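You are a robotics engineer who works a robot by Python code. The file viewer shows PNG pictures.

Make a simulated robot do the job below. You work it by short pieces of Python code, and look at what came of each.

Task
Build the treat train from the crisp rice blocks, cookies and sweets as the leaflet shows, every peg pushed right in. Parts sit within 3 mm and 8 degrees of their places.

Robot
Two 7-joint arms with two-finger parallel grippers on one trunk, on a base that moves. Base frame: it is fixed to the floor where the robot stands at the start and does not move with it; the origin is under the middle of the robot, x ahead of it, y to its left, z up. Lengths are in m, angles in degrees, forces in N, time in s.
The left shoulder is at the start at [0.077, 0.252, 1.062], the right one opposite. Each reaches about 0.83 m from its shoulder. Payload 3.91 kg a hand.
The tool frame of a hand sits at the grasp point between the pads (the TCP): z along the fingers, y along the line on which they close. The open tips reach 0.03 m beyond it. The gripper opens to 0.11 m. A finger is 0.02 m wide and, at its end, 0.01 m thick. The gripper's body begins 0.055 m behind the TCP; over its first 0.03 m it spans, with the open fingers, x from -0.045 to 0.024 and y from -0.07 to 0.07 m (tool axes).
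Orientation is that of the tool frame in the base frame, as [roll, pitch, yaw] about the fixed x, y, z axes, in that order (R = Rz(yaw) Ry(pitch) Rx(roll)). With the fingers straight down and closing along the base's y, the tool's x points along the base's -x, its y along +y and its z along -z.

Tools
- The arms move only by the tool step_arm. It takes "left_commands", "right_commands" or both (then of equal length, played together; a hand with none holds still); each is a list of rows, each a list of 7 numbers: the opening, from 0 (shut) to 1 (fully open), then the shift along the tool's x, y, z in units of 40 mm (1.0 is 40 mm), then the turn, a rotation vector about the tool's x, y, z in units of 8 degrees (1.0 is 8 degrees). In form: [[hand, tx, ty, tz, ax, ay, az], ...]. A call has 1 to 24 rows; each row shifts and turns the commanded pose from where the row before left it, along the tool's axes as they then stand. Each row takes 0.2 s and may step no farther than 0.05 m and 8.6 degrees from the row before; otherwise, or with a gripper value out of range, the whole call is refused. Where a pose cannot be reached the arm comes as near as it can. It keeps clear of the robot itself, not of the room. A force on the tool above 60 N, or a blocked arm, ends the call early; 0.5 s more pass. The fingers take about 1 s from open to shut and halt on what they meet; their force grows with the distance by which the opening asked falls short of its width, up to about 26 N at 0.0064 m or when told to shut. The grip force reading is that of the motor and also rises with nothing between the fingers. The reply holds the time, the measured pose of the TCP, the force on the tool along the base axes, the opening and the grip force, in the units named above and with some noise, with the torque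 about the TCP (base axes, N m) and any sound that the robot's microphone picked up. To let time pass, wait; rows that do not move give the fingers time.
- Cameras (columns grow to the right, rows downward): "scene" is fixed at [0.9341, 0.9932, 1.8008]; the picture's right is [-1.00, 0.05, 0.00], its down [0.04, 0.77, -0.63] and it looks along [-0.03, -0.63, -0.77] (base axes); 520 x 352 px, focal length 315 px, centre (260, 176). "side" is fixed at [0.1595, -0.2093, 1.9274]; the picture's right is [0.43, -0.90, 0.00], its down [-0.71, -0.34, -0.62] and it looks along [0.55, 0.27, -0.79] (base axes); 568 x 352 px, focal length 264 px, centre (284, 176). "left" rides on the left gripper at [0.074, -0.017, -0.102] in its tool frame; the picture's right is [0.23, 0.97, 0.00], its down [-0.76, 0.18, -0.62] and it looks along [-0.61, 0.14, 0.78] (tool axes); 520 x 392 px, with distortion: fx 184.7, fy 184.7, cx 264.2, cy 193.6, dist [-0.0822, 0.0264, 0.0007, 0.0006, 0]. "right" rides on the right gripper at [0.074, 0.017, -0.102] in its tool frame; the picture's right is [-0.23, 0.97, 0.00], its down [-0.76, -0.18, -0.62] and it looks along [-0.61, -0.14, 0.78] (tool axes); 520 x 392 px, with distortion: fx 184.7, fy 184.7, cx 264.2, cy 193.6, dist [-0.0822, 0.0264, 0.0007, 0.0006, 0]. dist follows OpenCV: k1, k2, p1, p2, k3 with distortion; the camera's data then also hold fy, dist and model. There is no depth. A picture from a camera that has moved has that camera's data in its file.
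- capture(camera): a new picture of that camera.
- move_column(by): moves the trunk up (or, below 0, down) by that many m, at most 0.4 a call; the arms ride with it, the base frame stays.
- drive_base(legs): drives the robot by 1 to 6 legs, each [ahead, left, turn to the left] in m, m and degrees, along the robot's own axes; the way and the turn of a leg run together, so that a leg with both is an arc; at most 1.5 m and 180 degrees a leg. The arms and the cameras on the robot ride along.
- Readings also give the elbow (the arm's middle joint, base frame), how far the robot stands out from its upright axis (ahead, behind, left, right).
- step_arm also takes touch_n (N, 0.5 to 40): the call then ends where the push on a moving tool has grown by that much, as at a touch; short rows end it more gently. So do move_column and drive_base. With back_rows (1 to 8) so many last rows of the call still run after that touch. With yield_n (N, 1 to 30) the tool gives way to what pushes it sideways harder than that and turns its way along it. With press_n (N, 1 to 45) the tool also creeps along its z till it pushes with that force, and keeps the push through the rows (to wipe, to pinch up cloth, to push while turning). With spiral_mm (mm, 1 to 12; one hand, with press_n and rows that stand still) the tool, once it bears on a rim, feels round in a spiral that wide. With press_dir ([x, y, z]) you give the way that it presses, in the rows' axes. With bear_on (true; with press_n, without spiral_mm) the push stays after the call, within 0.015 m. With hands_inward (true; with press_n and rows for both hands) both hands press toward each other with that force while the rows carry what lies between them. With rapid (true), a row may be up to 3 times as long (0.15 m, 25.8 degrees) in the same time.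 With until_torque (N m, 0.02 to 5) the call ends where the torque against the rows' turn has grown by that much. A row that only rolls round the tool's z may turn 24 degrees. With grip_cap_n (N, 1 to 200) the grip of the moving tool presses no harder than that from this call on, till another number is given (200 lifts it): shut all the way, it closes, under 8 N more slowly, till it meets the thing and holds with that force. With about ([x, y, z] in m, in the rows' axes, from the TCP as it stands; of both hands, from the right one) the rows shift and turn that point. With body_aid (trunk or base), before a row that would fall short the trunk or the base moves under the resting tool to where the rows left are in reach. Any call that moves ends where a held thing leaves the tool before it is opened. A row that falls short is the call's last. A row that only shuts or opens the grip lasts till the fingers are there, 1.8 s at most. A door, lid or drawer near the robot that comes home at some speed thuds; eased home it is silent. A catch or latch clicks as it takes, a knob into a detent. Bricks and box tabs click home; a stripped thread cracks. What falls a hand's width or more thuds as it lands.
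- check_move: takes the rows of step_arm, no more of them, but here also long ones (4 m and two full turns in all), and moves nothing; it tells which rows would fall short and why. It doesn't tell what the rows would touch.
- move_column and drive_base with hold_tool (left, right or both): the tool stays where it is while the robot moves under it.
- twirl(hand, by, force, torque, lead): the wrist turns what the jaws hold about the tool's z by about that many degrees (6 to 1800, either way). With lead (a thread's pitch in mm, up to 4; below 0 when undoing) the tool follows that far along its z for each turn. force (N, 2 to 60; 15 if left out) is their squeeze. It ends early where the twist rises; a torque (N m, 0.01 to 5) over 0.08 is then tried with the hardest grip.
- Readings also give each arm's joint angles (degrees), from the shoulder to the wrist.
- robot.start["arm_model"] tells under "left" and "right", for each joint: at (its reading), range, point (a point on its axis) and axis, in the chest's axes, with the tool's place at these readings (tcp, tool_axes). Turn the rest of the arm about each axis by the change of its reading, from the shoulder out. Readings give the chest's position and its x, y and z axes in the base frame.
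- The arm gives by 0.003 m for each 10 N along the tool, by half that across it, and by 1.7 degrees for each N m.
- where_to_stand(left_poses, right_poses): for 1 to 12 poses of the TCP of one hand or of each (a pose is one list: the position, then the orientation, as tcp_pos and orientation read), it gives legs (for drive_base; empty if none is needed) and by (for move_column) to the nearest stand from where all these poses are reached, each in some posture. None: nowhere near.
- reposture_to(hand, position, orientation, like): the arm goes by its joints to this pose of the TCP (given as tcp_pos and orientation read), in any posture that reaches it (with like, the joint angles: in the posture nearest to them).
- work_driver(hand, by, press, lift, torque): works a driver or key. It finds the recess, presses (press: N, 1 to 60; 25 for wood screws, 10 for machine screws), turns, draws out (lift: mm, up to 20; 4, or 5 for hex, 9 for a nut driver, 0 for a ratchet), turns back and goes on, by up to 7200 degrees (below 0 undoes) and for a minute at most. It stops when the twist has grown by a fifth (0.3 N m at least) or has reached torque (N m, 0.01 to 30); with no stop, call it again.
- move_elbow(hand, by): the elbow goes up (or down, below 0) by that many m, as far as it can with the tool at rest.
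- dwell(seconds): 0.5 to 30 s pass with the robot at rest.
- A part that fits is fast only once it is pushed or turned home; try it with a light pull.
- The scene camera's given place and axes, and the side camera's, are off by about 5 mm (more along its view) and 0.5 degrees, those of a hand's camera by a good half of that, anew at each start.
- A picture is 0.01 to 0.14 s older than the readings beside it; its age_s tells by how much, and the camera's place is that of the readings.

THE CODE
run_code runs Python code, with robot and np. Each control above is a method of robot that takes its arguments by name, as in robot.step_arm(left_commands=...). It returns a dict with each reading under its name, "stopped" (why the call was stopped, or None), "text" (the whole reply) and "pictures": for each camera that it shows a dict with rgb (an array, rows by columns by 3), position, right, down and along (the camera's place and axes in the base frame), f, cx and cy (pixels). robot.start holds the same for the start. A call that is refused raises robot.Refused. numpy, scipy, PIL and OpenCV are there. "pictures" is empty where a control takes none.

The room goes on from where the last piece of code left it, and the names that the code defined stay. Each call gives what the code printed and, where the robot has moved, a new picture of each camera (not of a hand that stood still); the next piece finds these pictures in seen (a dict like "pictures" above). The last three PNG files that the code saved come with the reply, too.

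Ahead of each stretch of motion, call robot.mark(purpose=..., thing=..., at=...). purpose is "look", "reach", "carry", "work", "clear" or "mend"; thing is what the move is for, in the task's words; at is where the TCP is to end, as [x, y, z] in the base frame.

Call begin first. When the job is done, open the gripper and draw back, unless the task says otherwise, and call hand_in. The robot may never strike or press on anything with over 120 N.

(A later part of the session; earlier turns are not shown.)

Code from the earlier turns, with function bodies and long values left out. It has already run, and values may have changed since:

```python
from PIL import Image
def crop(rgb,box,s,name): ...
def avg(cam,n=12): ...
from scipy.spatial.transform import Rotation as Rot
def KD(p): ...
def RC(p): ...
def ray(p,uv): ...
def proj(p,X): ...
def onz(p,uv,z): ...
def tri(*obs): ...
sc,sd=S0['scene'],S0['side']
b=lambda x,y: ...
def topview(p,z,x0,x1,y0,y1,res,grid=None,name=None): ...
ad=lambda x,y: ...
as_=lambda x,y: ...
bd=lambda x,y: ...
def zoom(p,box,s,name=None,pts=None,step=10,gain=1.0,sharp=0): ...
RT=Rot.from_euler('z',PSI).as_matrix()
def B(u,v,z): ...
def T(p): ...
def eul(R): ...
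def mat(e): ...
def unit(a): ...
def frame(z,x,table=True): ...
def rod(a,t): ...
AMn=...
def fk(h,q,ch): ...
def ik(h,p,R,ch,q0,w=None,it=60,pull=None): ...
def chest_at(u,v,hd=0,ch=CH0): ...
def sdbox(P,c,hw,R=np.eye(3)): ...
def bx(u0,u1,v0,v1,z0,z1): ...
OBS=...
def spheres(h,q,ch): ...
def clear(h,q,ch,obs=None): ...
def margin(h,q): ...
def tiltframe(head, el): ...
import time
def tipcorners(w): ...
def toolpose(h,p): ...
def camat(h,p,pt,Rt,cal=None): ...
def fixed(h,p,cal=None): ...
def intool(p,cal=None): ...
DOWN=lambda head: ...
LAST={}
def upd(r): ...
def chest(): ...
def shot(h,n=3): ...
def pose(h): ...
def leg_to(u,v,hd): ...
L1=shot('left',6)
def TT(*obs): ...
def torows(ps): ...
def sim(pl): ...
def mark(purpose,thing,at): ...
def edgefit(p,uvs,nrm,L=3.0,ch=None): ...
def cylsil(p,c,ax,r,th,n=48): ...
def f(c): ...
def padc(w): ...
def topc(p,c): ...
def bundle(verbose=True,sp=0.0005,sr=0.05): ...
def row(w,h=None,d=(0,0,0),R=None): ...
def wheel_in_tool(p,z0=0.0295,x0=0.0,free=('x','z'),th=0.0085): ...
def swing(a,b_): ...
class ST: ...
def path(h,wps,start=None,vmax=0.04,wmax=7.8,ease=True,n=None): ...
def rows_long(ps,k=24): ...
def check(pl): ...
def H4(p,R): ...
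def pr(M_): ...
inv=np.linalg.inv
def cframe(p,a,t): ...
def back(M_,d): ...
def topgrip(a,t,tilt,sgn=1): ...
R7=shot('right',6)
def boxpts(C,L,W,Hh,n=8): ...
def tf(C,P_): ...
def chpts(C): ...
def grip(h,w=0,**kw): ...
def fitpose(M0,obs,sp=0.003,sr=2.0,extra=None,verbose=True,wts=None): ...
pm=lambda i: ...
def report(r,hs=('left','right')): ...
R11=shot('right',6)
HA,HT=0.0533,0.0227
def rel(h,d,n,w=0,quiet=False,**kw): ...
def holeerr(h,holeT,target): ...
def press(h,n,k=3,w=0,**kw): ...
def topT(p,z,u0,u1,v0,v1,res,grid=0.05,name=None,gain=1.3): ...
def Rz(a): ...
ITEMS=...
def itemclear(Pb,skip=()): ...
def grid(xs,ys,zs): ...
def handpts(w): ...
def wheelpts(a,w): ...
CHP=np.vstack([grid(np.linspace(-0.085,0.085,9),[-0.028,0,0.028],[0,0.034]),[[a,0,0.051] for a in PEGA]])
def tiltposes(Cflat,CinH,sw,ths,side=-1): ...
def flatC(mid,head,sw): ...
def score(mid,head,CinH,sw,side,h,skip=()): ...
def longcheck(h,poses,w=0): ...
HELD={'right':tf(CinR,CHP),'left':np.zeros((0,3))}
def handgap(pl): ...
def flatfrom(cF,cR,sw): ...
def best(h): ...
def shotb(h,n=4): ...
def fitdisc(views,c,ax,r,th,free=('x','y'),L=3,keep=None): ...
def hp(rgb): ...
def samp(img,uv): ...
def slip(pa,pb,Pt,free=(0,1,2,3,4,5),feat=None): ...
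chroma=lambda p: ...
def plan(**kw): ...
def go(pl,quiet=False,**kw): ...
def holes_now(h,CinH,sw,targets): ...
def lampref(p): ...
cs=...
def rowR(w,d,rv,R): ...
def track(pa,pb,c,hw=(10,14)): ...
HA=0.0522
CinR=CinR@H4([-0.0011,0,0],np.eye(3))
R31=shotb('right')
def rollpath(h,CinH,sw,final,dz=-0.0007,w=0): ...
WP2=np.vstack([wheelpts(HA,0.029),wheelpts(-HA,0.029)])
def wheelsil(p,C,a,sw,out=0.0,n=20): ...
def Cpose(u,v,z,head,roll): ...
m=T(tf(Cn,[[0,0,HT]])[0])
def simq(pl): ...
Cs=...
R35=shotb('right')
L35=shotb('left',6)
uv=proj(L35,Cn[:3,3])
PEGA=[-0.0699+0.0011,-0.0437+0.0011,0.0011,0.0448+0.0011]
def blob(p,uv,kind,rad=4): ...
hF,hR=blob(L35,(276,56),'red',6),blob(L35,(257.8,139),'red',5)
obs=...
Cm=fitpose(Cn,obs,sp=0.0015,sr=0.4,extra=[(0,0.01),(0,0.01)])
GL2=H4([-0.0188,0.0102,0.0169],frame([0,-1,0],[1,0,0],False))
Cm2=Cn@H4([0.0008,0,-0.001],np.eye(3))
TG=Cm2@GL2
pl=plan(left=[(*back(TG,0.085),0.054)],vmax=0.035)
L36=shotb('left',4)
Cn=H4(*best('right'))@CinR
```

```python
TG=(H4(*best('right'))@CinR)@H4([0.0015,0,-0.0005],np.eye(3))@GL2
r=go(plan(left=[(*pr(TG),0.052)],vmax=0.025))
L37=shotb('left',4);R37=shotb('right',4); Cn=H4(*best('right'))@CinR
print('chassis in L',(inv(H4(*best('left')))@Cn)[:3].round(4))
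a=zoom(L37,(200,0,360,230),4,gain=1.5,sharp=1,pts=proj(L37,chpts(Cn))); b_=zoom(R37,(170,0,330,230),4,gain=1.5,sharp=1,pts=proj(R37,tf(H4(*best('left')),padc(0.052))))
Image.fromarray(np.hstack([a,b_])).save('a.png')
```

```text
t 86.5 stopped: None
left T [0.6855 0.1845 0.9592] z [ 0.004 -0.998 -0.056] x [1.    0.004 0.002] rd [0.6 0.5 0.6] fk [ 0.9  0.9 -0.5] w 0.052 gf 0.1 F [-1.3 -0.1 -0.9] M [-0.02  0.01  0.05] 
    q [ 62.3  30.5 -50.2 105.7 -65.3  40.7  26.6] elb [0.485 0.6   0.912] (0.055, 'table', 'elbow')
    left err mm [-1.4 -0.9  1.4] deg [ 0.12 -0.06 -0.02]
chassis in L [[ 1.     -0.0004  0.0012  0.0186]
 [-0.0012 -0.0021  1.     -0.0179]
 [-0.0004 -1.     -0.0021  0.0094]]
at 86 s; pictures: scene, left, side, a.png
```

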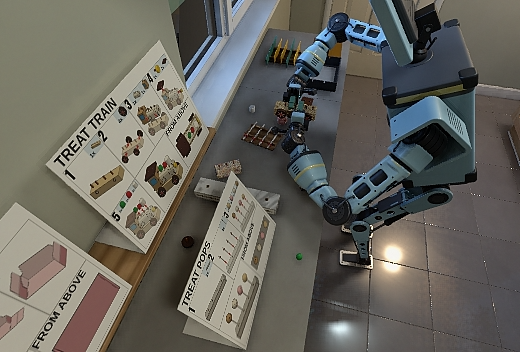

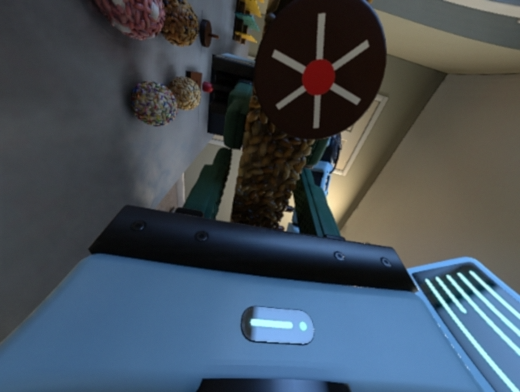

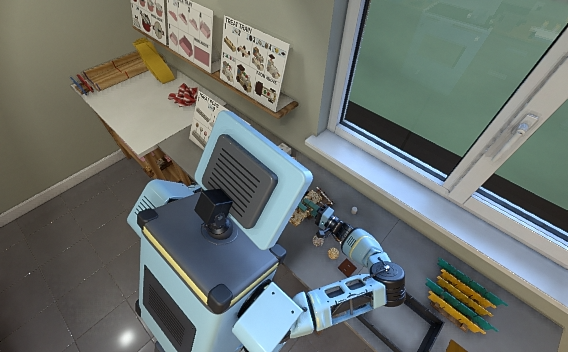

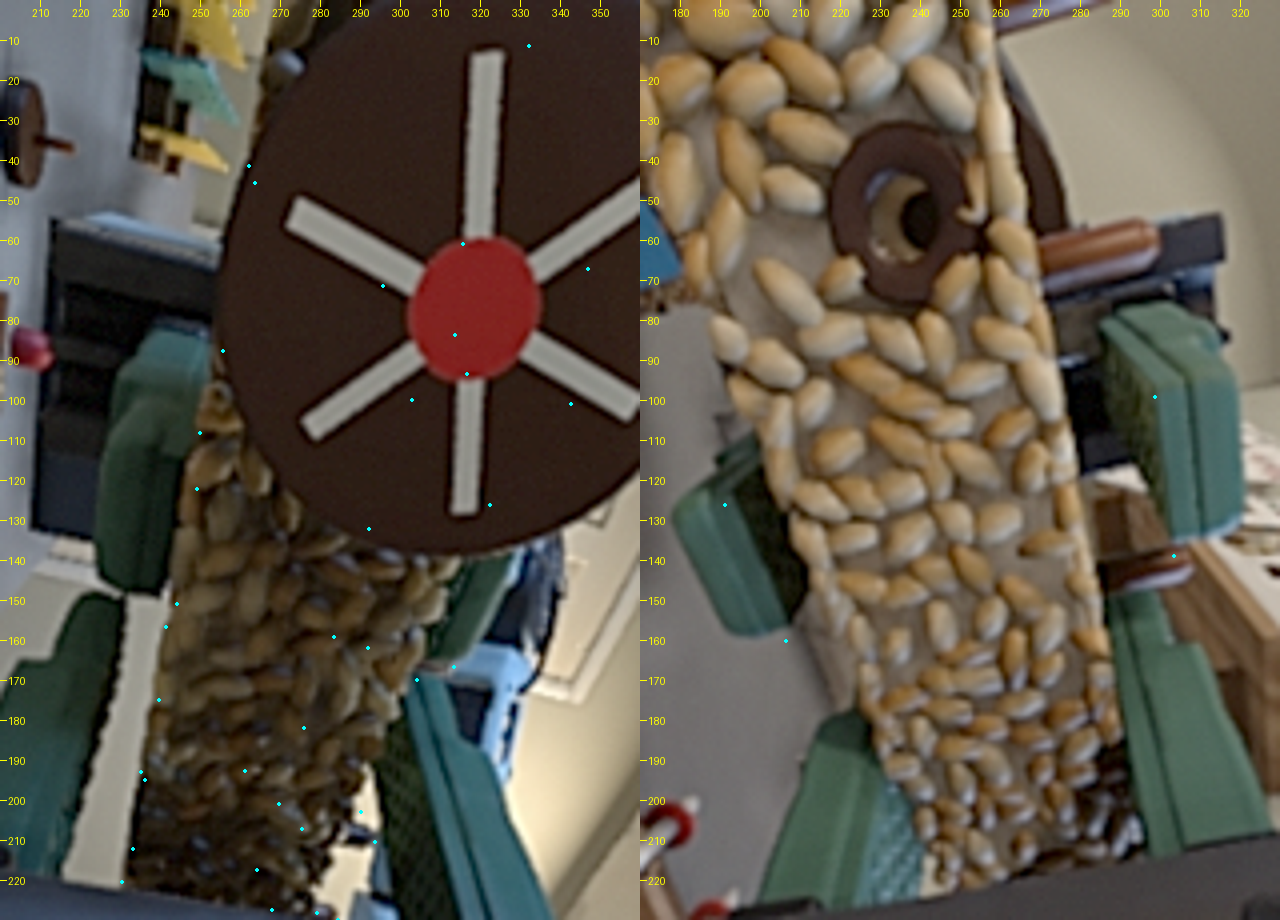

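```python
r=upd(robot.step_arm(left_commands=[[0.042/0.11,0,-0.001/0.04,0,0,0,0],row(0)])); report(r)
CinL2=inv(H4(*best('left')))@H4(*best('right'))@CinR; print(CinL2[:3].round(4))
L38=shotb('left',4)
if abs(LAST['left_gripper_width']-0.0337)<0.001:
    mark('clear','chassis',back(H4(*best('right')),0.08)[0]); r=grip('right',0.052)
    HELD['right']=np.zeros((0,3)); HELD['left']=tf(CinL2,np.vstack([CHP,WP2]))
    TRn=H4(*best('right'))
    pl=plan(right=[(*back(TRn,0.075),0.052)],vmax=0.035); check(pl); r=go(pl)
    L39=shotb('left',4);R39=shotb('right',6); Cn=H4(*best('left'))@CinL2
    zoom(R39,(180,0,340,200),6,'a.png',gain=1.3,sharp=1,pts=proj(R39,np.vstack([chpts(Cn),tf(Cn,[[HA,-0.028,HT],[-HA,-0.028,HT]])])))
```

```text
t 87.7 stopped: None
left T [0.6842 0.1862 0.9567] z [ 0.006 -0.998 -0.057] x [1.    0.006 0.002] rd [ 0.2 -0.2  1. ] fk [ 1.7 -0.1  1.6] w 0.0336 gf 26.0 F [-0.2  1.2  0.3] M [-0.02 -0.04 -0.12] 
    q [ 62.1  30.6 -50.1 105.8 -65.2  40.7  26.3] elb [0.487 0.603 0.913] (0.055, 'table', 'elbow')
right T [0.7245 0.1653 0.9557] z [-0.032  0.998  0.054] x [-0.999 -0.032 -0.004] rd [0.6 0.9 2.3] fk [ 2.4 -0.   1.1] w 0.0337 gf 25.7 F [ 0.6  0.4 -0.9] M [-0.   -0.03  0.12] 
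    q [ 117.    35.5 -126.7   94.6 -136.5  -49.2  -56. ] elb [ 0.578 -0.224  1.128] (0.08, 'table', 'body')
[[ 1.      0.0033 -0.0003  0.0195]
 [ 0.0004 -0.0029  1.     -0.0165]
 [ 0.0033 -1.     -0.0029  0.0106]]
t 88.3 stopped: None
right T [0.7246 0.1654 0.9559] z [-0.033  0.998  0.055] x [-0.999 -0.032 -0.004] rd [0.5 0.9 2.2] fk [1.9 0.6 0.9] w 0.0515 gf 0.0 F [-0.3 -0.4 -0.4] M [ 0.03 -0.01 -0.02] 
    q [ 117.    35.4 -126.7   94.6 -136.5  -49.2  -56. ] elb [ 0.583 -0.225  1.129] (0.08, 'table', 'body')
right 4 rows; q [ 120.   43. -132.   93. -142.  -58.  -52.] err 0.0 elb [ 0.56 -0.26  1.14] (0.076, 'table', 'body')
every row is in reach
t 89.6 stopped: None
right T [0.7262 0.0901 0.9534] z [-0.032  0.998  0.052] x [-1.    -0.032 -0.002] rd [ 1.3 -1.3  1.3] fk [ 2.5 -0.2 -0.4] w 0.0515 gf 0.0 F [ 0.2 -0.6  0.1] M [-0.03  0.    0.01] 
    q [ 119.1   43.3 -131.    93.3 -142.8  -57.3  -51.8] elb [ 0.554 -0.26   1.137] (0.076, 'table', 'body')
    right err mm [-0.4 -1.5  0.8] deg [-0.14  0.1  -0.05]
at 90 s; pictures: scene, right, left, side, a.png
```

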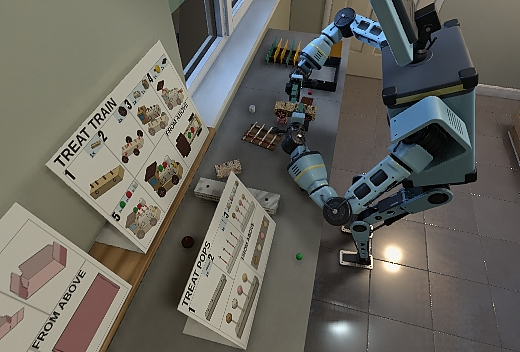

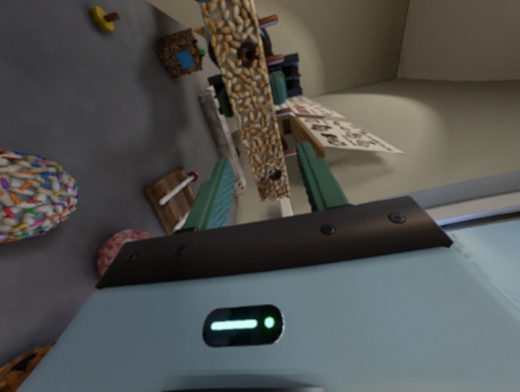

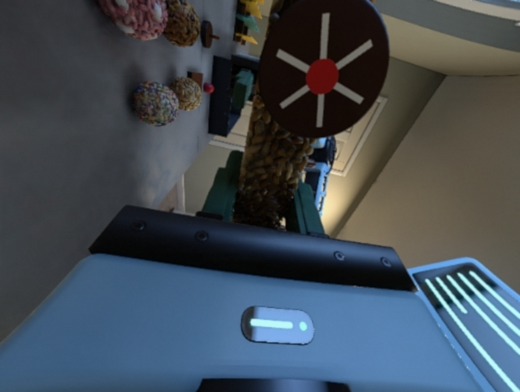

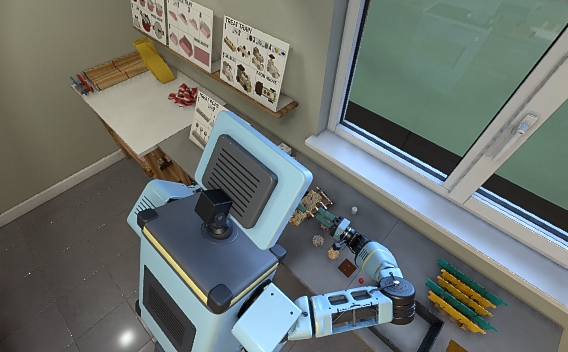

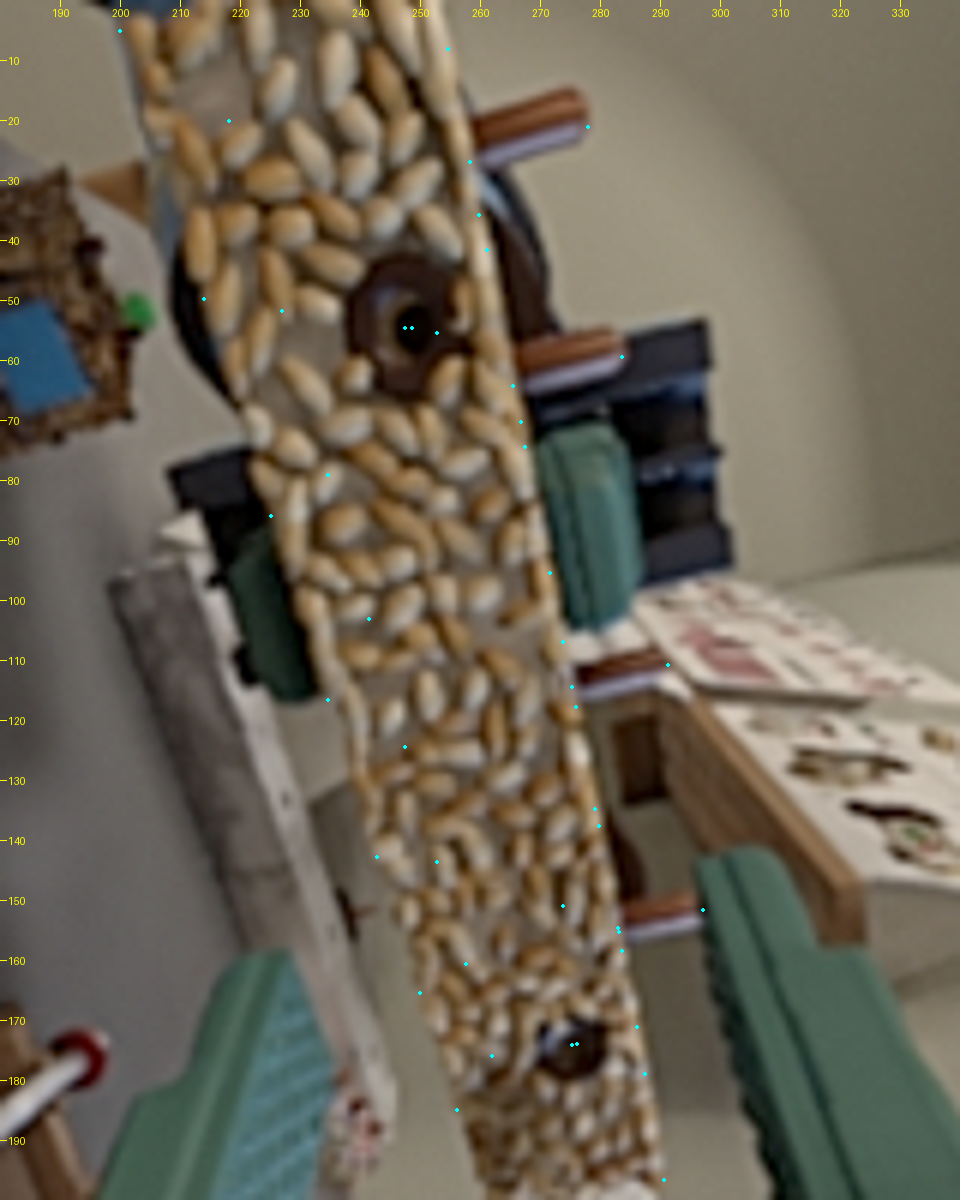

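```python
HA=0.0524
t_=intool(L39); print('hub in L',[onz(t_,blob(L39,(321,77),'red',22),z) for z in(-0.028,-0.034)])
CinL2=H4([0.0198,-0.01685,0.0106],np.array([[1,0,0],[0,0,1],[0,-1,0.]]))
q0=np.array([110,20,-90,112,-105,90,95.])
for mid,head in(((0.60,0.135),30),((0.615,0.13),20),((0.63,0.15),10),((0.645,0.17),0),((0.65,0.18),-10),((0.65,0.19),-20)):
    print(mid,head,score(mid,head,CinL2,-1,-1,'left'))
    q=q0.copy()
    for C,Th,up in tiltposes(flatC(mid,head,-1),CinL2,-1,[0,15,30,48,66]):
        q,e=ik('left',*pr(Th),chest(),q)
    print('    ',q.round(),round(e,4),T(fk('left',q,chest())[2][3]).round(2),clear('left',q,chest()))
cA=B(0.768,-0.151,0.8008)
pl=plan(right=[(B(0.75,-0.04,0.965),tiltframe(90,45)@Rz(0),0.03) if 0 else (B(0.75,-0.04,0.965),frame([0,1,-1],[-1,0.5,0.5]),0.03),(cA+[0,0,0.08],DOWN(-50),0.024)],left=[(B(0.62,0.36,1.0),DOWN(180),0)])
simq(pl); check(pl); handgap(pl)
```

```text
hub in L [array([ 0.0742,  0.0051, -0.028 ]), array([ 0.0744,  0.0035, -0.034 ])]
(0.6, 0.135) 30 ((0.0305, 'lamp'), array([0.4674, 0.325 , 0.924 ]))
     [  25.   26.  -50.  134. -163.   46.   90.] 0.0 [0.31 0.58 0.83] (0.009, 'table', 'body')
(0.615, 0.13) 20 ((0.0054, 'lamp'), array([0.5174, 0.3401, 0.924 ]))
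     [  64.   40.  -82.  129. -164.   30.  120.] 0.0 [0.47 0.65 0.93] (0.008, 'table', 'body')
(0.63, 0.15) 10 ((-0.0025, 'lamp'), array([0.5704, 0.3739, 0.924 ]))
     [  77.   45.  -90.  123. -127.   16.   89.] 0.0 [0.49 0.67 0.98] (0.008, 'table', 'body')
(0.645, 0.17) 0 ((0.0082, 'lamp'), array([0.6252, 0.4008, 0.924 ]))
     [ 73.  46. -78. 114. -76.  28.  34.] 0.0 [0.48 0.67 0.97] (0.008, 'table', 'body')
(0.65, 0.18) -10 ((-0.0032, 'cab'), array([0.6706, 0.4108, 0.924 ]))
     [ 71.  43. -71. 105. -64.  45.  19.] 0.0 [0.49 0.66 0.96] (0.008, 'table', 'body')
(0.65, 0.19) -20 ((-0.0007, 'lamp'), array([0.7103, 0.4137, 0.924 ]))
     [ 74.  39. -70.  96. -57.  58.   9.] 0.0 [0.51 0.64 0.97] (0.008, 'table', 'body')
   [ 121.   44. -133.   94. -144.  -56.  -49.] 0.0 [ 0.55 -0.26  1.15] (0.08, 'table', 'body')
   [ 132.   45. -141.   96. -149.  -53.  -35.] 0.0 [ 0.54 -0.27  1.19] (0.098, 'table', 'body')
   [ 141.   46. -147.   97. -159.  -49.  -15.] 0.0 [ 0.53 -0.28  1.22] (0.118, 'table', 'body')
   [ 141.   47. -147.   94. -164.  -48.   -3.] 0.034 [ 0.53 -0.28  1.22] (0.119, 'table', 'body')
   [ 140.   47. -147.   91. -164.  -47.    4.] 0.0791 [ 0.52 -0.28  1.21] (0.112, 'table', 'body')
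   [ 137.   50. -147.   91. -164.  -39.    2.] 0.1259 [ 0.52 -0.29  1.2 ] (0.087, 'table', 'body')
   [ 143.   50. -136.   94.  -58.   57. -109.] 0.0 [ 0.51 -0.29  1.23] (0.145, 'sill', 'body')
   [ 143.   45. -143.   93.  -67.   56.  -99.] 0.0 [ 0.53 -0.27  1.23] (0.139, 'sill', 'body')
   [ 143.   44. -144.   92.  -69.   56.  -97.] 0.0 [ 0.53 -0.27  1.23] (0.136, 'table', 'body')
   [ 63.  32. -51. 107. -67.  40.  29.] 0.0 [0.49 0.61 0.92] (0.06, 'table', 'elbow')
   [ 71.  39. -57. 113. -75.  41.  43.] 0.0 [0.5  0.64 0.96] (0.091, 'table', 'elbow')
   [ 80.  44. -61. 118. -82.  48.  56.] 0.0 [0.51 0.66 1.  ] (0.127, 'table', 'elbow')
   [ 87.  46. -64. 121. -86.  58.  66.] 0.0 [0.52 0.67 1.03] (0.157, 'table', 'elbow')
   [ 94.  46. -66. 124. -88.  69.  72.] 0.0 [0.53 0.68 1.06] (0.184, 'leaflet', 'fore')
   [101.  46. -69. 125. -88.  80.  77.] 0.0 [0.54 0.67 1.09] (0.199, 'leaflet', 'fore')
   [106.  44. -72. 126. -87.  91.  81.] 0.0 [0.55 0.67 1.11] (0.209, 'leaflet', 'elbow')
   [111.  43. -75. 127. -86. 100.  84.] 0.0 [0.56 0.66 1.12] (0.209, 'leaflet', 'elbow')
   [111.  42. -75. 127. -86. 101.  84.] 0.0 [0.56 0.66 1.13] (0.209, 'leaflet', 'elbow')
right 16 rows; q [ 143.   44. -144.   92.  -69.   56.  -97.] err 0.1443 elb [ 0.53 -0.27  1.23] (0.067, 'table', 'body')
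left 16 rows; q [111.  42. -75. 127. -86. 101.  84.] err 0.0 elb [0.56 0.66 1.13] (0.06, 'table', 'elbow')
right hand would fall short: row 6, 7, 8, 9, 10, 11, 12, 13, 14, 15 (row 6: joint 3, 5 at its end (1 is at the shoulder); short by 0.008 m and 4.0 degrees; another posture of the arm reaches the last pose; with body_aid the robot looks for a place from which the rows are in reach)
hand gap 0.03 items (0.0208, 'wA')
at 90 s; pictures: scene, side
```

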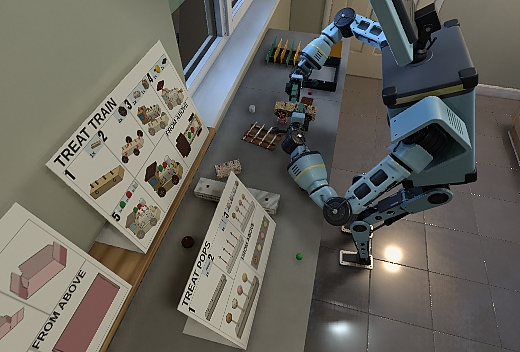

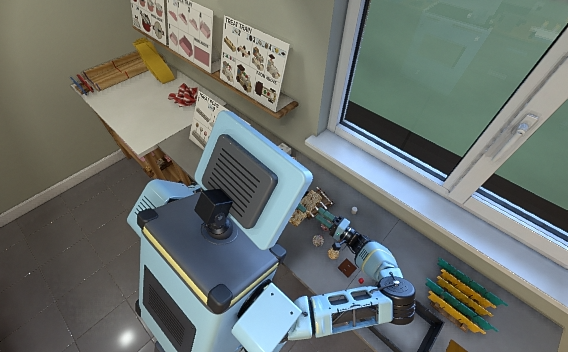

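```python
ITEMS['lamp']=bx(0.569,0.589,0.267,0.287,0.8,0.813); ITEMS['lamppeg']=bx(0.5755,0.5825,0.2735,0.2805,0.8,0.833)
def handpts(w):
    g=w/2+0.0016
    F=[[x,s*(g+t),z] for x in(-0.01,0.01) for s in(-1,1) for t,z in((0,0.03),(0.01,0.03),(0.0175,0.005),(0.022,-0.025),(0.026,-0.05))]
    return np.vstack([F,grid([-0.045,-0.028,-0.01,0.007,0.024],np.linspace(-0.07,0.07,9),[-0.055,-0.07,-0.085,-0.1,-0.115]),grid([0.055,0.095],[-0.035,0,0.035],[-0.1,-0.125]),grid([-0.05,0,0.05],[-0.05,0,0.05],[-0.15,-0.2])])
out=[]
for head in(-15,-10,-5,0,5):
    for u in np.arange(0.63,0.68,0.005):
        for v in np.arange(0.12,0.2,0.01):
            sc_,wr=score((u,v),head,CinL2,-1,-1,'left'); out.append((sc_,head,float(round(u,3)),float(round(v,2))))
[print(o) for o in sorted(out,key=lambda o:-o[0][0])[:8]]
def jsim(h,q1,n=12):
    q0=np.array(LAST[h+'_joint angles'])
    for t in np.linspace(0,1,n+1)[1::2]:
        q=q0+t*(q1-q0); p,R,pts,_=fk(h,q,chest()); print('  ',T(p).round(3),T(R[:,2]).round(2),itemclear(tf(H4(p,R),handpts(0.052))),clear(h,q,chest()))
qA,e=ik('right',cA+[0,0,0.13],DOWN(-60),chest(),[103,62,-72,112,-93,98,-70]); print(qA.round(),e); jsim('right',qA)
```

```text
((0.0097, 'ball'), -15, 0.63, 0.13)
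((0.0092, 'rack'), -15, 0.645, 0.16)
((0.009, 'cab'), -15, 0.64, 0.16)
((0.0089, 'cab'), -15, 0.63, 0.14)
((0.0089, 'cab'), -15, 0.63, 0.15)
((0.0089, 'cab'), -15, 0.63, 0.16)
((0.0089, 'ball'), -15, 0.635, 0.13)
((0.0089, 'cab'), -15, 0.635, 0.14)
[102.  56. -74.  94. -98.  95. -84.] 1.346648753696462e-06
   [0.77  0.092 0.949] [ 0.16  0.99 -0.03] (0.0342, 'ball') (0.078, 'table', 'body')
   [0.842 0.071 0.94 ] [ 0.49  0.85 -0.21] (0.0392, 'ball') (0.084, 'table', 'body')
   [0.884 0.024 0.927] [ 0.66  0.62 -0.43] (0.0525, 'marsh') (0.092, 'table', 'body')
   [ 0.889 -0.032  0.913] [ 0.65  0.37 -0.66] (0.0694, 'marsh') (0.082, 'sill', 'body')
   [ 0.859 -0.086  0.907] [ 0.47  0.17 -0.87] (0.0682, 'wA') (0.089, 'sill', 'body')
   [ 0.802 -0.131  0.917] [ 0.17  0.04 -0.98] (0.0508, 'wA') (0.116, 'sill', 'body')
at 90 s; pictures: none, as the robot has not moved
```

```python
for p in(R7,R11,L1): p.update(fixed(p['h'],p))
wC=B(0.98,0.773,0.8008)
cC,_,_,e=fitdisc([R7,R11],wC,[0,0,1],0.021,0.009,free=('x','y'),L=3); print(T(cC),e)
mp=[B(0.88,0.63,0.8),B(0.695,0.631,0.8),B(0.845,0.633,1.063),B(0.877,0.71,0.8),B(1.04,0.6,0.8),B(1.04,0.9,0.8),B(1.04,0.3,0.8),cC+[0,0,0.009],cC+[0,0,0.03],B(0.926,0.522,1.125)]
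zoom(R11,(330,20,470,200),7,'a.png',gain=1.7,sharp=1,pts=proj(R11,mp))
zoom(R7,(310,20,470,200),7,'b.png',gain=1.7,sharp=1,pts=proj(R7,mp))
```

```text
[0.9841 0.7852 0.8008] 0.23491042641364707
at 90 s; pictures: a.png, b.png
```

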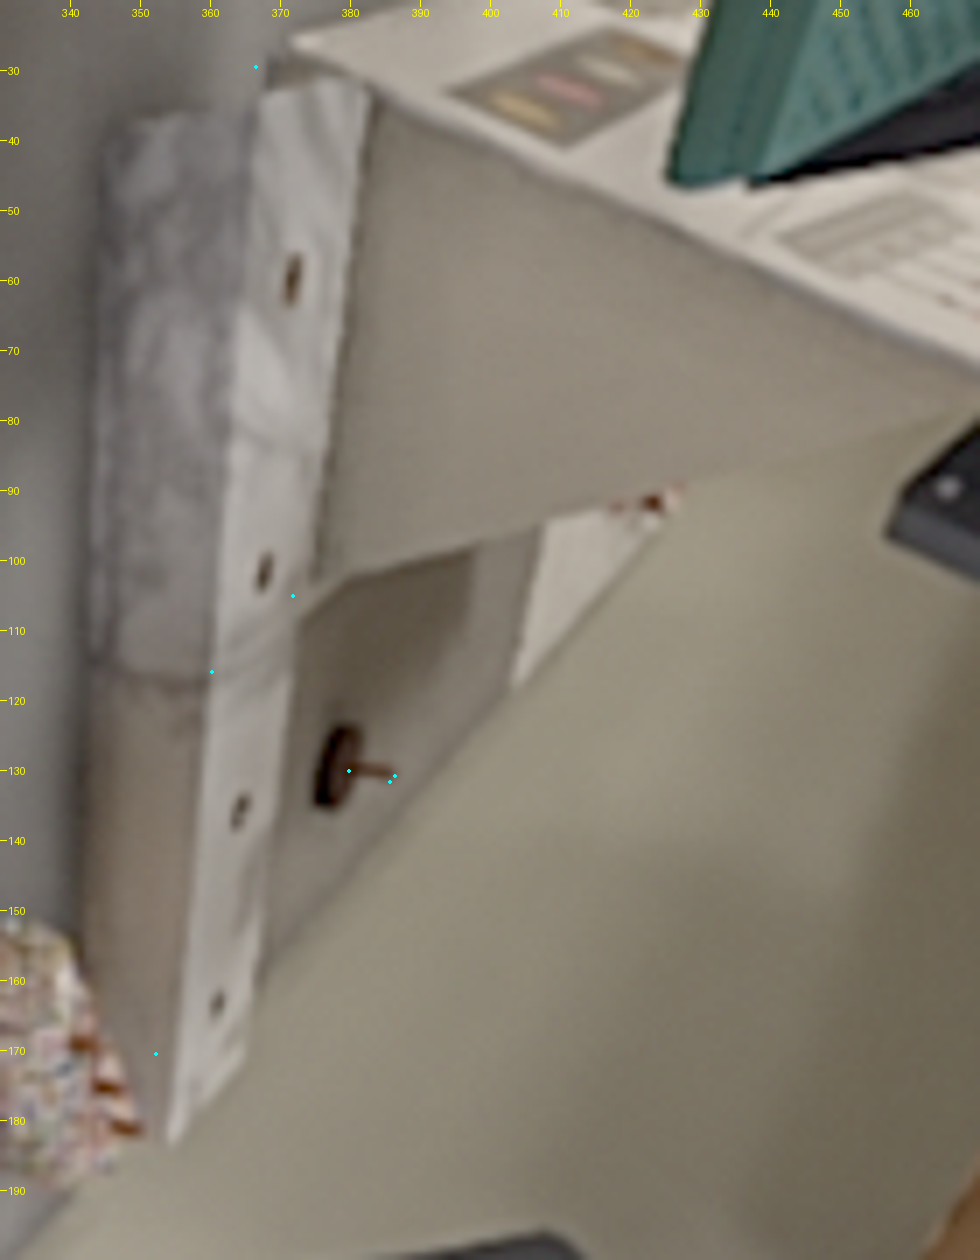

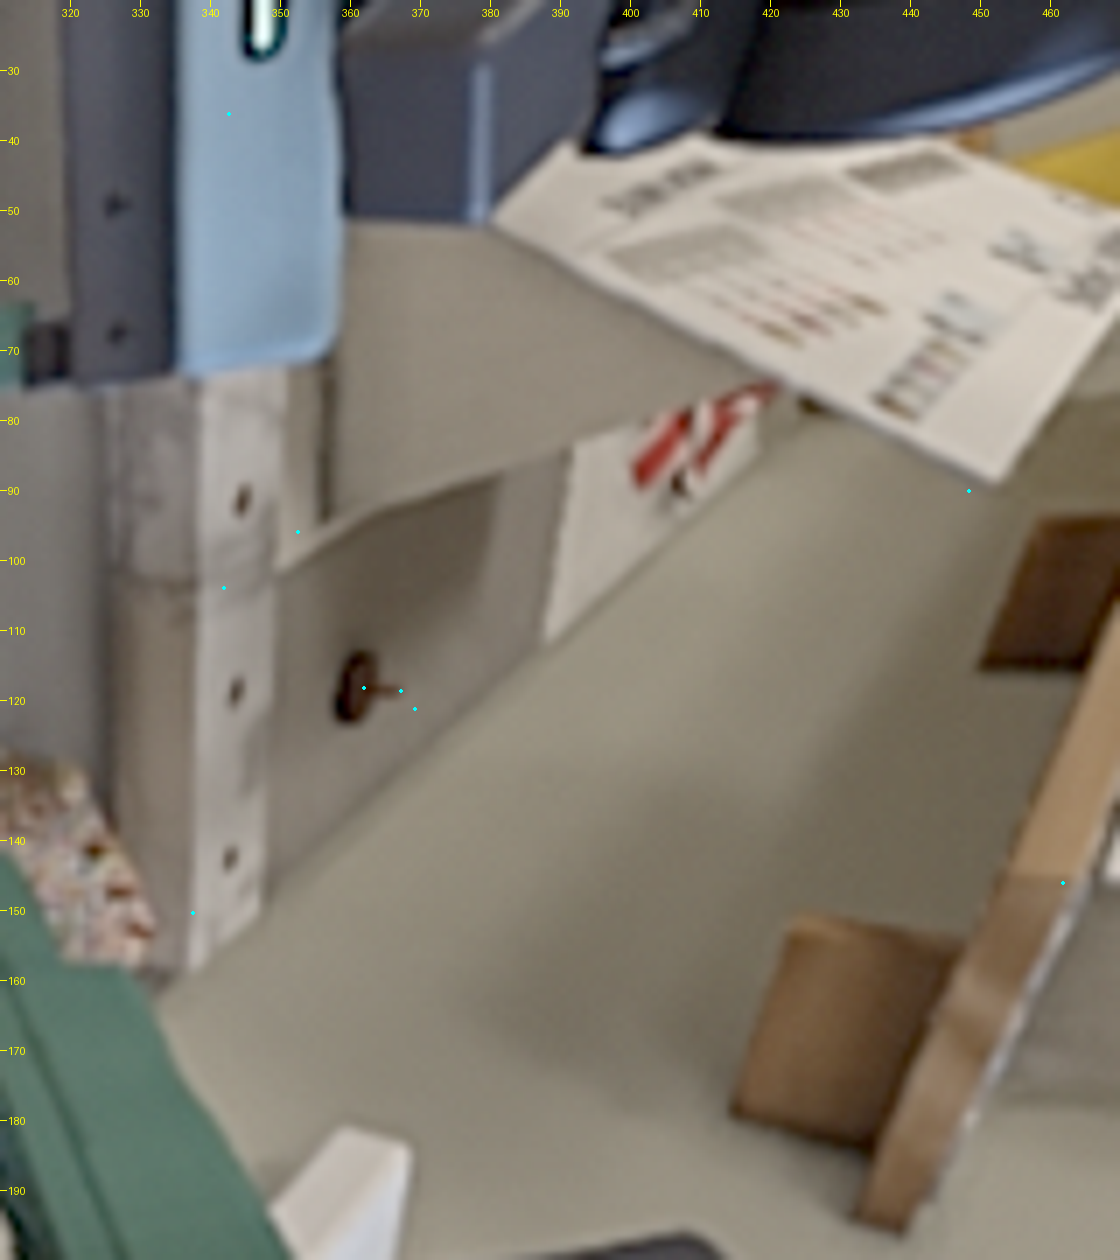

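```python
def onT(p,uv,axis,val):
    o,d=ray(p,uv); o,d=T(o),T(d); return o+d*(val-o[axis])/d[axis]
print('wall',[onT(p,uv,2,0.80).round(3) for p,uv in((R11,(368,159)),(R11,(403,119)),(R7,(349,148)),(R7,(388,112)),(R7,(333,163)),(R11,(340,191)))])
print('gusset foot',onT(R7,(356.5,94.5),2,0.803),onT(R11,(375,103.5),2,0.803),'top',TT((R7,(421,74.5)),(R11,(470,78))),onT(R7,(421,74.5),1,0.73))
print('popTR',TT((R7,(452.7,89)),(sd,ad(603,205))),TT((R7,(452.7,89)),(sc,cs(358,105))))
for U in(1.03,1.045):
    a=onT(R7,(414.5,179),0,U); print(U,'bracket wall low',a,'high',onT(R7,(434,184),0,U),'front low',onT(R7,(423,150.5),1,a[1]),'ledge wall',onT(R7,(432,194),0,U),'front',onT(R7,(453,145),1,onT(R7,(432,194),0,U)[1]),'sill',onT(R7,(358,181),0,U))
print('2nd bracket',onT(R7,(450,115),0,1.04))
print('wheel',TT((R7,(367.2,118.6)),(sd,(254.3,133.5))),TT((R11,(386,130.6)),(sd,(254.3,133.5))),TT((R11,(379.5,130)),(sc,cs(138,457))))
zoom(R35,(255,60,440,190),7,'a.png',gain=1.5,sharp=1)
```

```text
wall [array([1.071, 0.731, 0.8  ]), array([1.087, 1.163, 0.8  ]), array([1.077, 0.698, 0.8  ]), array([1.089, 1.172, 0.8  ]), array([1.075, 0.565, 0.8  ]), array([1.065, 0.52 , 0.8  ])]
gusset foot [0.8788 0.7355 0.803 ] [0.8777 0.7267 0.803 ] top (array([0.8269, 0.7342, 0.985 ]), [0.0005, 0.0005]) [0.8266 0.73   0.9856]
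Traceback (most recent call last):
  File "code81", line 6, in <module>
    print('popTR',TT((R7,(452.7,89)),(sd,ad(603,205))),TT((R7,(452.7,89)),(sc,cs(358,105))))
                                                                              ~~^^^^^^^^^
TypeError: 'list' object is not callable
at 90 s; pictures: none, as the robot has not moved
```

```python
cs=lambda x,y:(160+x/5,150+y/5)
print('popTR',TT((R7,(452.7,89)),(sd,ad(603,205))),TT((R7,(452.7,89)),(sc,cs(358,105))))
print('wall by side cam',[onT(sd,uv,2,0.80).round(3) for uv in((238,115),(283,143),(300,152),(399.5,219))])
for U in(1.04,1.065):
    a=onT(R7,(414.5,179),0,U); print(U,'bracket wall low',a,'high',onT(R7,(434,184),0,U),'front low',onT(R7,(423,150.5),1,a[1]),'ledge wall',onT(R7,(432,194),0,U),'front',onT(R7,(453,145),1,onT(R7,(432,194),0,U)[1]),'sill',onT(R7,(358,181),0,U))
print('2nd bracket',onT(R7,(450,115),0,1.065))
print('wheel',TT((R7,(367.2,118.6)),(sd,(254.3,133.5))),TT((R11,(386,130.6)),(sd,(254.3,133.5))),TT((R11,(379.5,130)),(sc,cs(138,457))))
print('bar end',TT((R7,(337.5,158.5)),(L1,(257,224))),TT((R7,(342.8,142.5)),(L1,(275,215.5))))
zoom(R35,(255,60,440,190),7,'a.png',gain=1.5,sharp=1)
```

```text
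popTR (array([0.8397, 0.6281, 1.069 ]), [0.0022, 0.0022]) (array([0.8449, 0.6366, 1.0699]), [0.0011, 0.0011])
wall by side cam [array([1.04, 1.  , 0.8 ]), array([1.047, 0.606, 0.8  ]), array([1.059, 0.483, 0.8  ]), array([ 1.042, -0.153,  0.8  ])]
1.04 bracket wall low [1.04   0.532  1.0638] high [1.04   0.53   1.1075] front low [0.9535 0.532  1.0621] ledge wall [1.04   0.4867 1.1117] front [0.9089 0.4867 1.1108] sill [1.04   0.4567 0.94  ]
1.065 bracket wall low [1.065  0.5686 1.0607] high [1.065  0.5665 1.1075] front low [0.9725 0.5686 1.0589] ledge wall [1.065  0.5202 1.112 ] front [0.9248 0.5202 1.111 ] sill [1.065  0.4881 0.9282]
2nd bracket [1.065  1.0981 1.0639]
wheel (array([0.9703, 0.7634, 0.8363]), [0.0052, 0.0052]) (array([0.9703, 0.7647, 0.8335]), [0.0038, 0.0038]) (array([0.9804, 0.7743, 0.8125]), [0.0017, 0.0017])
bar end (array([1.0166, 0.5138, 0.8437]), [0.0015, 0.0015]) (array([0.9763, 0.5511, 0.8427]), [0.0015, 0.0015])
at 90 s; pictures: a.png
```

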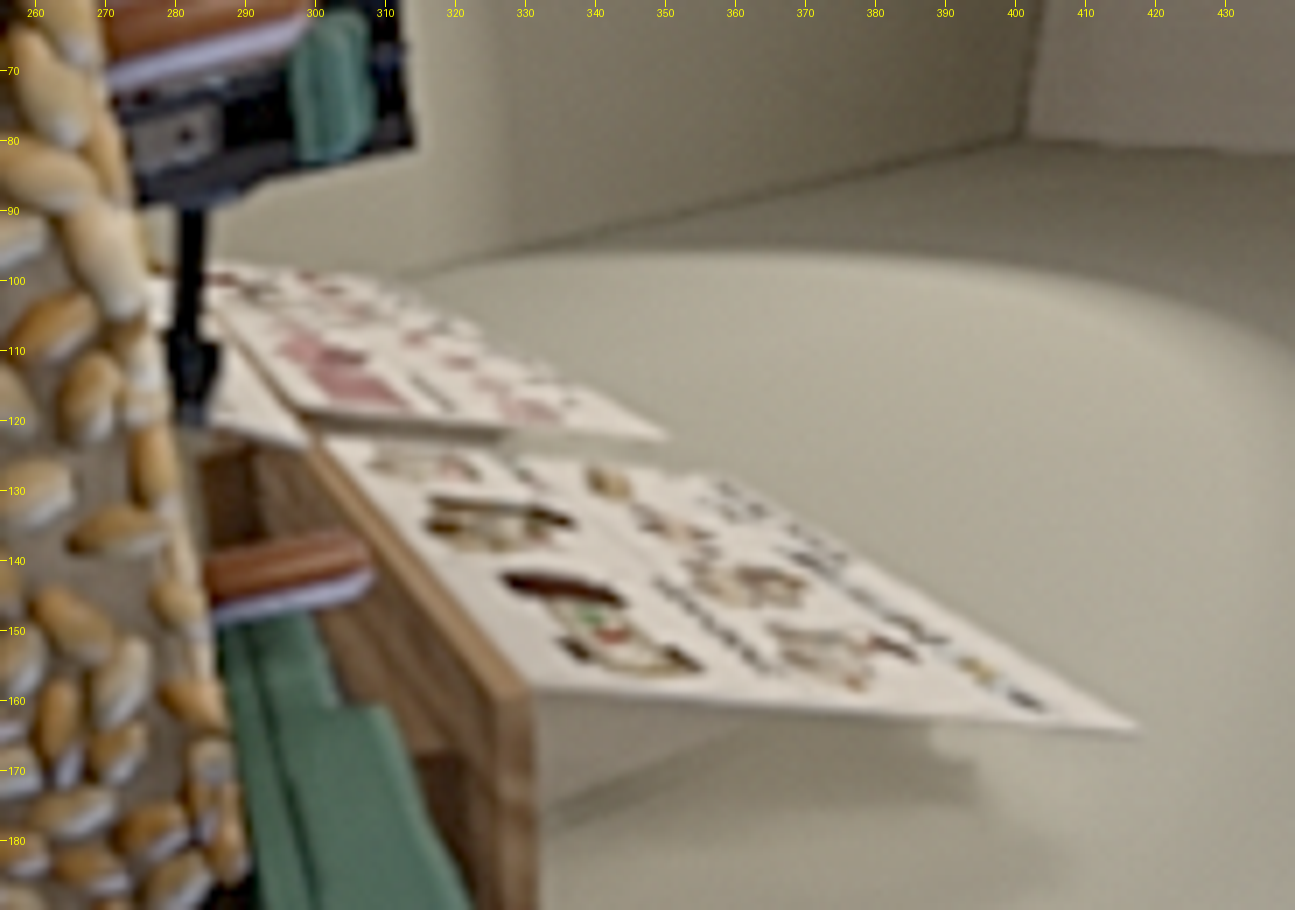

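```python
g_=unit([-0.052,0,0.185])
OBS.update({'strut':(np.array([0.853,0.85,0.893])-0.03*np.cross([0,1,0],g_),np.array([0.097,0.125,0.03]),np.stack([g_,[0,1,0],np.cross(g_,[0,1,0])],1)),
 'ledge':bx(0.922,1.1,0.515,2,1.108,1.45),'bracket':bx(0.965,1.1,0.555,0.59,1.055,1.12),'wall':bx(1.05,1.3,-1,2,0,2),'bar':bx(0.70,1.02,0.513,0.605,0.79,0.845),
 'table':bx(0.508,1.05,-1,1.2,0.76,0.80),'sill':bx(0.985,1.2,-1,0.41,0.96,1.005),'boiler':ITEMS['boiler'],'cab':ITEMS['cab']})
def upframe(head,el): return tiltframe(head,el)@np.diag([-1,-1,1.])
def pegpose(c,head,el):
    R=upframe(head,el); corner=c*[1,1,0]+[0,0,0.8130]+0.002*B(np.cos(np.radians(head)),np.sin(np.radians(head)),0)
    return corner-R@[-0.01,0,0.03],R
def handclear(p,R,w=0.02,skip=('table',)):
    Pt=tf(H4(p,R),handpts(w)[:20+225+12])@RT; return min((round(float(sdbox(Pt,*o).min()),3),k) for k,o in OBS.items() if k not in skip)
def armclear(h,q,ch):
    S,nm=spheres(h,q,ch); m=np.array([n not in('body','cam') for n in nm]); Pt=S[m,:3]@RT; nm=np.array(nm)[m]
    return min((round(float((sdbox(Pt,*o)-S[m,3]).min()),3),k,str(nm[(sdbox(Pt,*o)-S[m,3]).argmin()])) for k,o in OBS.items())
cC=B(0.981,0.777,0.8008)
for el in(35,45,55,65): print(el,[(hd,handclear(*pegpose(cC,hd,el))) for hd in(55,65,70,75,80)])
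x,y,h0=LAST['robot x, y, heading']; Rb=Rot.from_euler('z',h0,degrees=True).as_matrix(); CH1=(Rb.T@(chest()[0]-[x,y,0]),Rb.T@chest()[1]); print(CH1[0])
rng=np.random.default_rng(1); res=[]; t0=time.time()
while time.time()-t0<45:
    u=rng.uniform(0.26,0.36); v=rng.uniform(0.5,0.8); hd=rng.uniform(0,30); head=rng.uniform(62,76); el=rng.uniform(35,55)
    p,R=pegpose(cC,head,el); ch=chest_at(u,v,hd,CH1)
    if np.linalg.norm(p-0.19*R[:,2]-(ch[0]+ch[1]@AMn['right']['pt'][1]))>0.6: continue
    q0=np.array([100,15,-80,75,-95,45,-25.])+rng.normal(0,12,7); q,e=ik('right',p,R,ch,q0,it=25)
    if e<1e-3: res.append((armclear('right',q,ch),handclear(p,R),round(u,2),round(v,2),round(hd),round(head),round(el),q.round(),T(fk('right',q,ch)[2][3]).round(2)))
print(len(res))
for r_ in sorted(res,key=lambda r:-min(r[0][0],r[1][0]+0.02))[:16]: print(r_)
```

```text
35 [(55, (-0.001, 'strut')), (65, (0.01, 'strut')), (70, (0.016, 'strut')), (75, (0.014, 'wall')), (80, (0.008, 'wall'))]
45 [(55, (0.002, 'strut')), (65, (0.015, 'strut')), (70, (0.015, 'wall')), (75, (0.01, 'wall')), (80, (0.006, 'wall'))]
55 [(55, (0.012, 'strut')), (65, (0.014, 'wall')), (70, (0.01, 'wall')), (75, (0.006, 'wall')), (80, (0.003, 'wall'))]
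65 [(55, (0.013, 'wall')), (65, (0.007, 'wall')), (70, (0.004, 'wall')), (75, (0.002, 'wall')), (80, (0.001, 'wall'))]
[0.0463 0.0008 1.1516]
5406
((0.043, 'bracket', 'fore'), (0.018, 'strut'), 0.33, 0.54, 29, 69, 41, array([  83.,   30.,  -67.,   78., -121.,   40.,    3.]), array([0.8 , 0.35, 0.99]))
((0.038, 'leaflet', 'fore'), (0.018, 'strut'), 0.3, 0.56, 29, 69, 41, array([  88.,   32.,  -73.,   72., -108.,   34.,   -6.]), array([0.78, 0.36, 1.01]))
((0.04, 'bracket', 'fore'), (0.018, 'strut'), 0.34, 0.69, 27, 71, 37, array([  87.,   54.,  -82.,   95., -105.,   23.,   -5.]), array([0.79, 0.35, 1.04]))
((0.04, 'bracket', 'fore'), (0.018, 'strut'), 0.32, 0.57, 23, 70, 39, array([  93.,   28.,  -83.,   73., -107.,   29.,   -2.]), array([0.79, 0.35, 1.02]))
((0.044, 'bracket', 'fore'), (0.018, 'strut'), 0.31, 0.61, 29, 70, 39, array([  84.,   42.,  -72.,   84., -111.,   32.,   -2.]), array([0.79, 0.35, 1.01]))
((0.039, 'leaflet', 'fore'), (0.018, 'strut'), 0.33, 0.6, 14, 71, 37, array([ 95.,  18., -88.,  65., -92.,  26., -19.]), array([0.76, 0.37, 1.03]))
((0.042, 'leaflet', 'fore'), (0.018, 'strut'), 0.35, 0.65, 12, 71, 37, array([  87.,   25.,  -77.,   77., -102.,   33.,  -17.]), array([0.76, 0.36, 1.  ]))
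((0.041, 'leaflet', 'fore'), (0.018, 'strut'), 0.27, 0.56, 30, 71, 36, array([ 96.,  34., -90.,  67., -85.,  21., -19.]), array([0.77, 0.37, 1.04]))
((0.042, 'bracket', 'fore'), (0.018, 'strut'), 0.35, 0.63, 20, 71, 37, array([  91.,   36.,  -85.,   86., -109.,   25.,   -1.]), array([0.8 , 0.35, 1.02]))
((0.038, 'leaflet', 'fore'), (0.018, 'strut'), 0.29, 0.62, 26, 70, 38, array([ 87.,  38., -74.,  76., -99.,  31., -16.]), array([0.76, 0.37, 1.01]))
((0.039, 'bracket', 'fore'), (0.018, 'strut'), 0.36, 0.62, 30, 70, 39, array([  79.,   47.,  -70.,   96., -123.,   34.,   10.]), array([0.82, 0.34, 1.  ]))
((0.039, 'leaflet', 'fore'), (0.018, 'strut'), 0.29, 0.61, 21, 71, 35, array([ 97.,  29., -91.,  67., -80.,  21., -27.]), array([0.76, 0.37, 1.04]))
((0.045, 'bar', 'wrist'), (0.018, 'wall'), 0.34, 0.57, 16, 71, 36, array([  89.,   19.,  -78.,   70., -105.,   30.,  -12.]), array([0.77, 0.35, 1.  ]))
((0.046, 'bracket', 'fore'), (0.018, 'strut'), 0.35, 0.52, 19, 70, 37, array([  91.,   16.,  -81.,   66., -111.,   30.,   -2.]), array([0.79, 0.35, 1.01]))
((0.045, 'bar', 'wrist'), (0.017, 'wall'), 0.29, 0.64, 30, 72, 36, array([ 85.,  48., -76.,  83., -94.,  25., -18.]), array([0.77, 0.36, 1.02]))
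((0.038, 'leaflet', 'fore'), (0.017, 'wall'), 0.33, 0.52, 15, 71, 38, array([  87.,    4.,  -68.,   53., -109.,   36.,  -20.]), array([0.75, 0.37, 0.99]))
at 90 s; pictures: none, as the robot has not moved
```

```python
HELD['left']=tf(CinL2,np.vstack([CHP,WP2]))
pl=plan(left=[(B(0.66,0.29,0.98),frame([0,-1,-1],[1,-0.35,0.35]),0),(B(0.61,0.47,0.985),DOWN(100),0)])
check(pl); g=handgap(pl)
mark('carry','chassis',B(0.61,0.47,0.985)); r=go(pl)
L40=shotb('left',4); t_=intool(L40); print('hub in L',[onz(t_,blob(L40,(316,78),'red',22),z) for z in(-0.028,-0.030)])
mark('reach','cookie wheel',cA+[0,0,0.042])
r=upd(robot.reposture_to(hand='right',position=[float(t) for t in cA+[0,0,0.105]],orientation=[float(t) for t in eul(DOWN(-60))],like=[float(t) for t in qA])); report(r,['right'])
R41=shotb('right',4); cA,_,_,e=fitdisc([R41],cA,[0,0,1],0.021,0.009,L=5); print(T(cA),e)
zoom(R41,(200,80,330,200),6,'a.png',gain=1.4,sharp=1,pts=np.vstack([cylsil(R41,cA,[0,0,1],0.021,0.009)[0],proj(R41,[cA+[0,0,0.009],cA+[0,0,0.03]])]))
```

```text
left 17 rows; q [101.  62. -66. 132. -88. 103. -12.] err 0.0 elb [0.47 0.74 1.11] (0.009, 'cab', 'fore')
every row is in reach
hand gap 0.031 items (0.0482, 'cab')
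t 93.4 stopped: None
left T [0.6102 0.4696 0.9846] z [ 0.001 -0.002 -1.   ] x [ 0.171 -0.985  0.002] rd [ 0.9  0.6 -0.5] fk [ 0.7  0.4 -0.3] w 0.0336 gf 25.3 F [ 0.4  0.4 -1. ] M [0.   0.02 0.03] 
    q [ 99.3  62.1 -64.6 131.4 -89.  103.  -12.6] elb [0.471 0.736 1.103] (0.163, 'cab', 'body')
    left err mm [ 0.7 -0.  -0.3] deg [-0.13 -0.05 -0.13]
hub in L [array([ 0.073 ,  0.0048, -0.028 ]), array([ 0.0731,  0.0043, -0.03  ])]
t 97.9 stopped: None
right T [ 0.7673 -0.1512  0.905 ] z [ 0.     0.004 -1.   ] x [-0.499  0.866  0.003] rd [ 0.1 -0.6  0.7] fk [ 0.1 -0.4 -0.1] w 0.0515 gf 0.1 F [-0.2  0.3 -1. ] M [ 0.01  0.02 -0.01] 
    q [ 98.5  55.4 -73.2  92.9 -99.8  92.5 -83.9] elb [ 0.499 -0.308  1.086] (0.137, 'sill', 'body')
[ 0.7658 -0.1507  0.8008] 0.2029959070905471
at 98 s; pictures: scene, right, left, side, a.png
```

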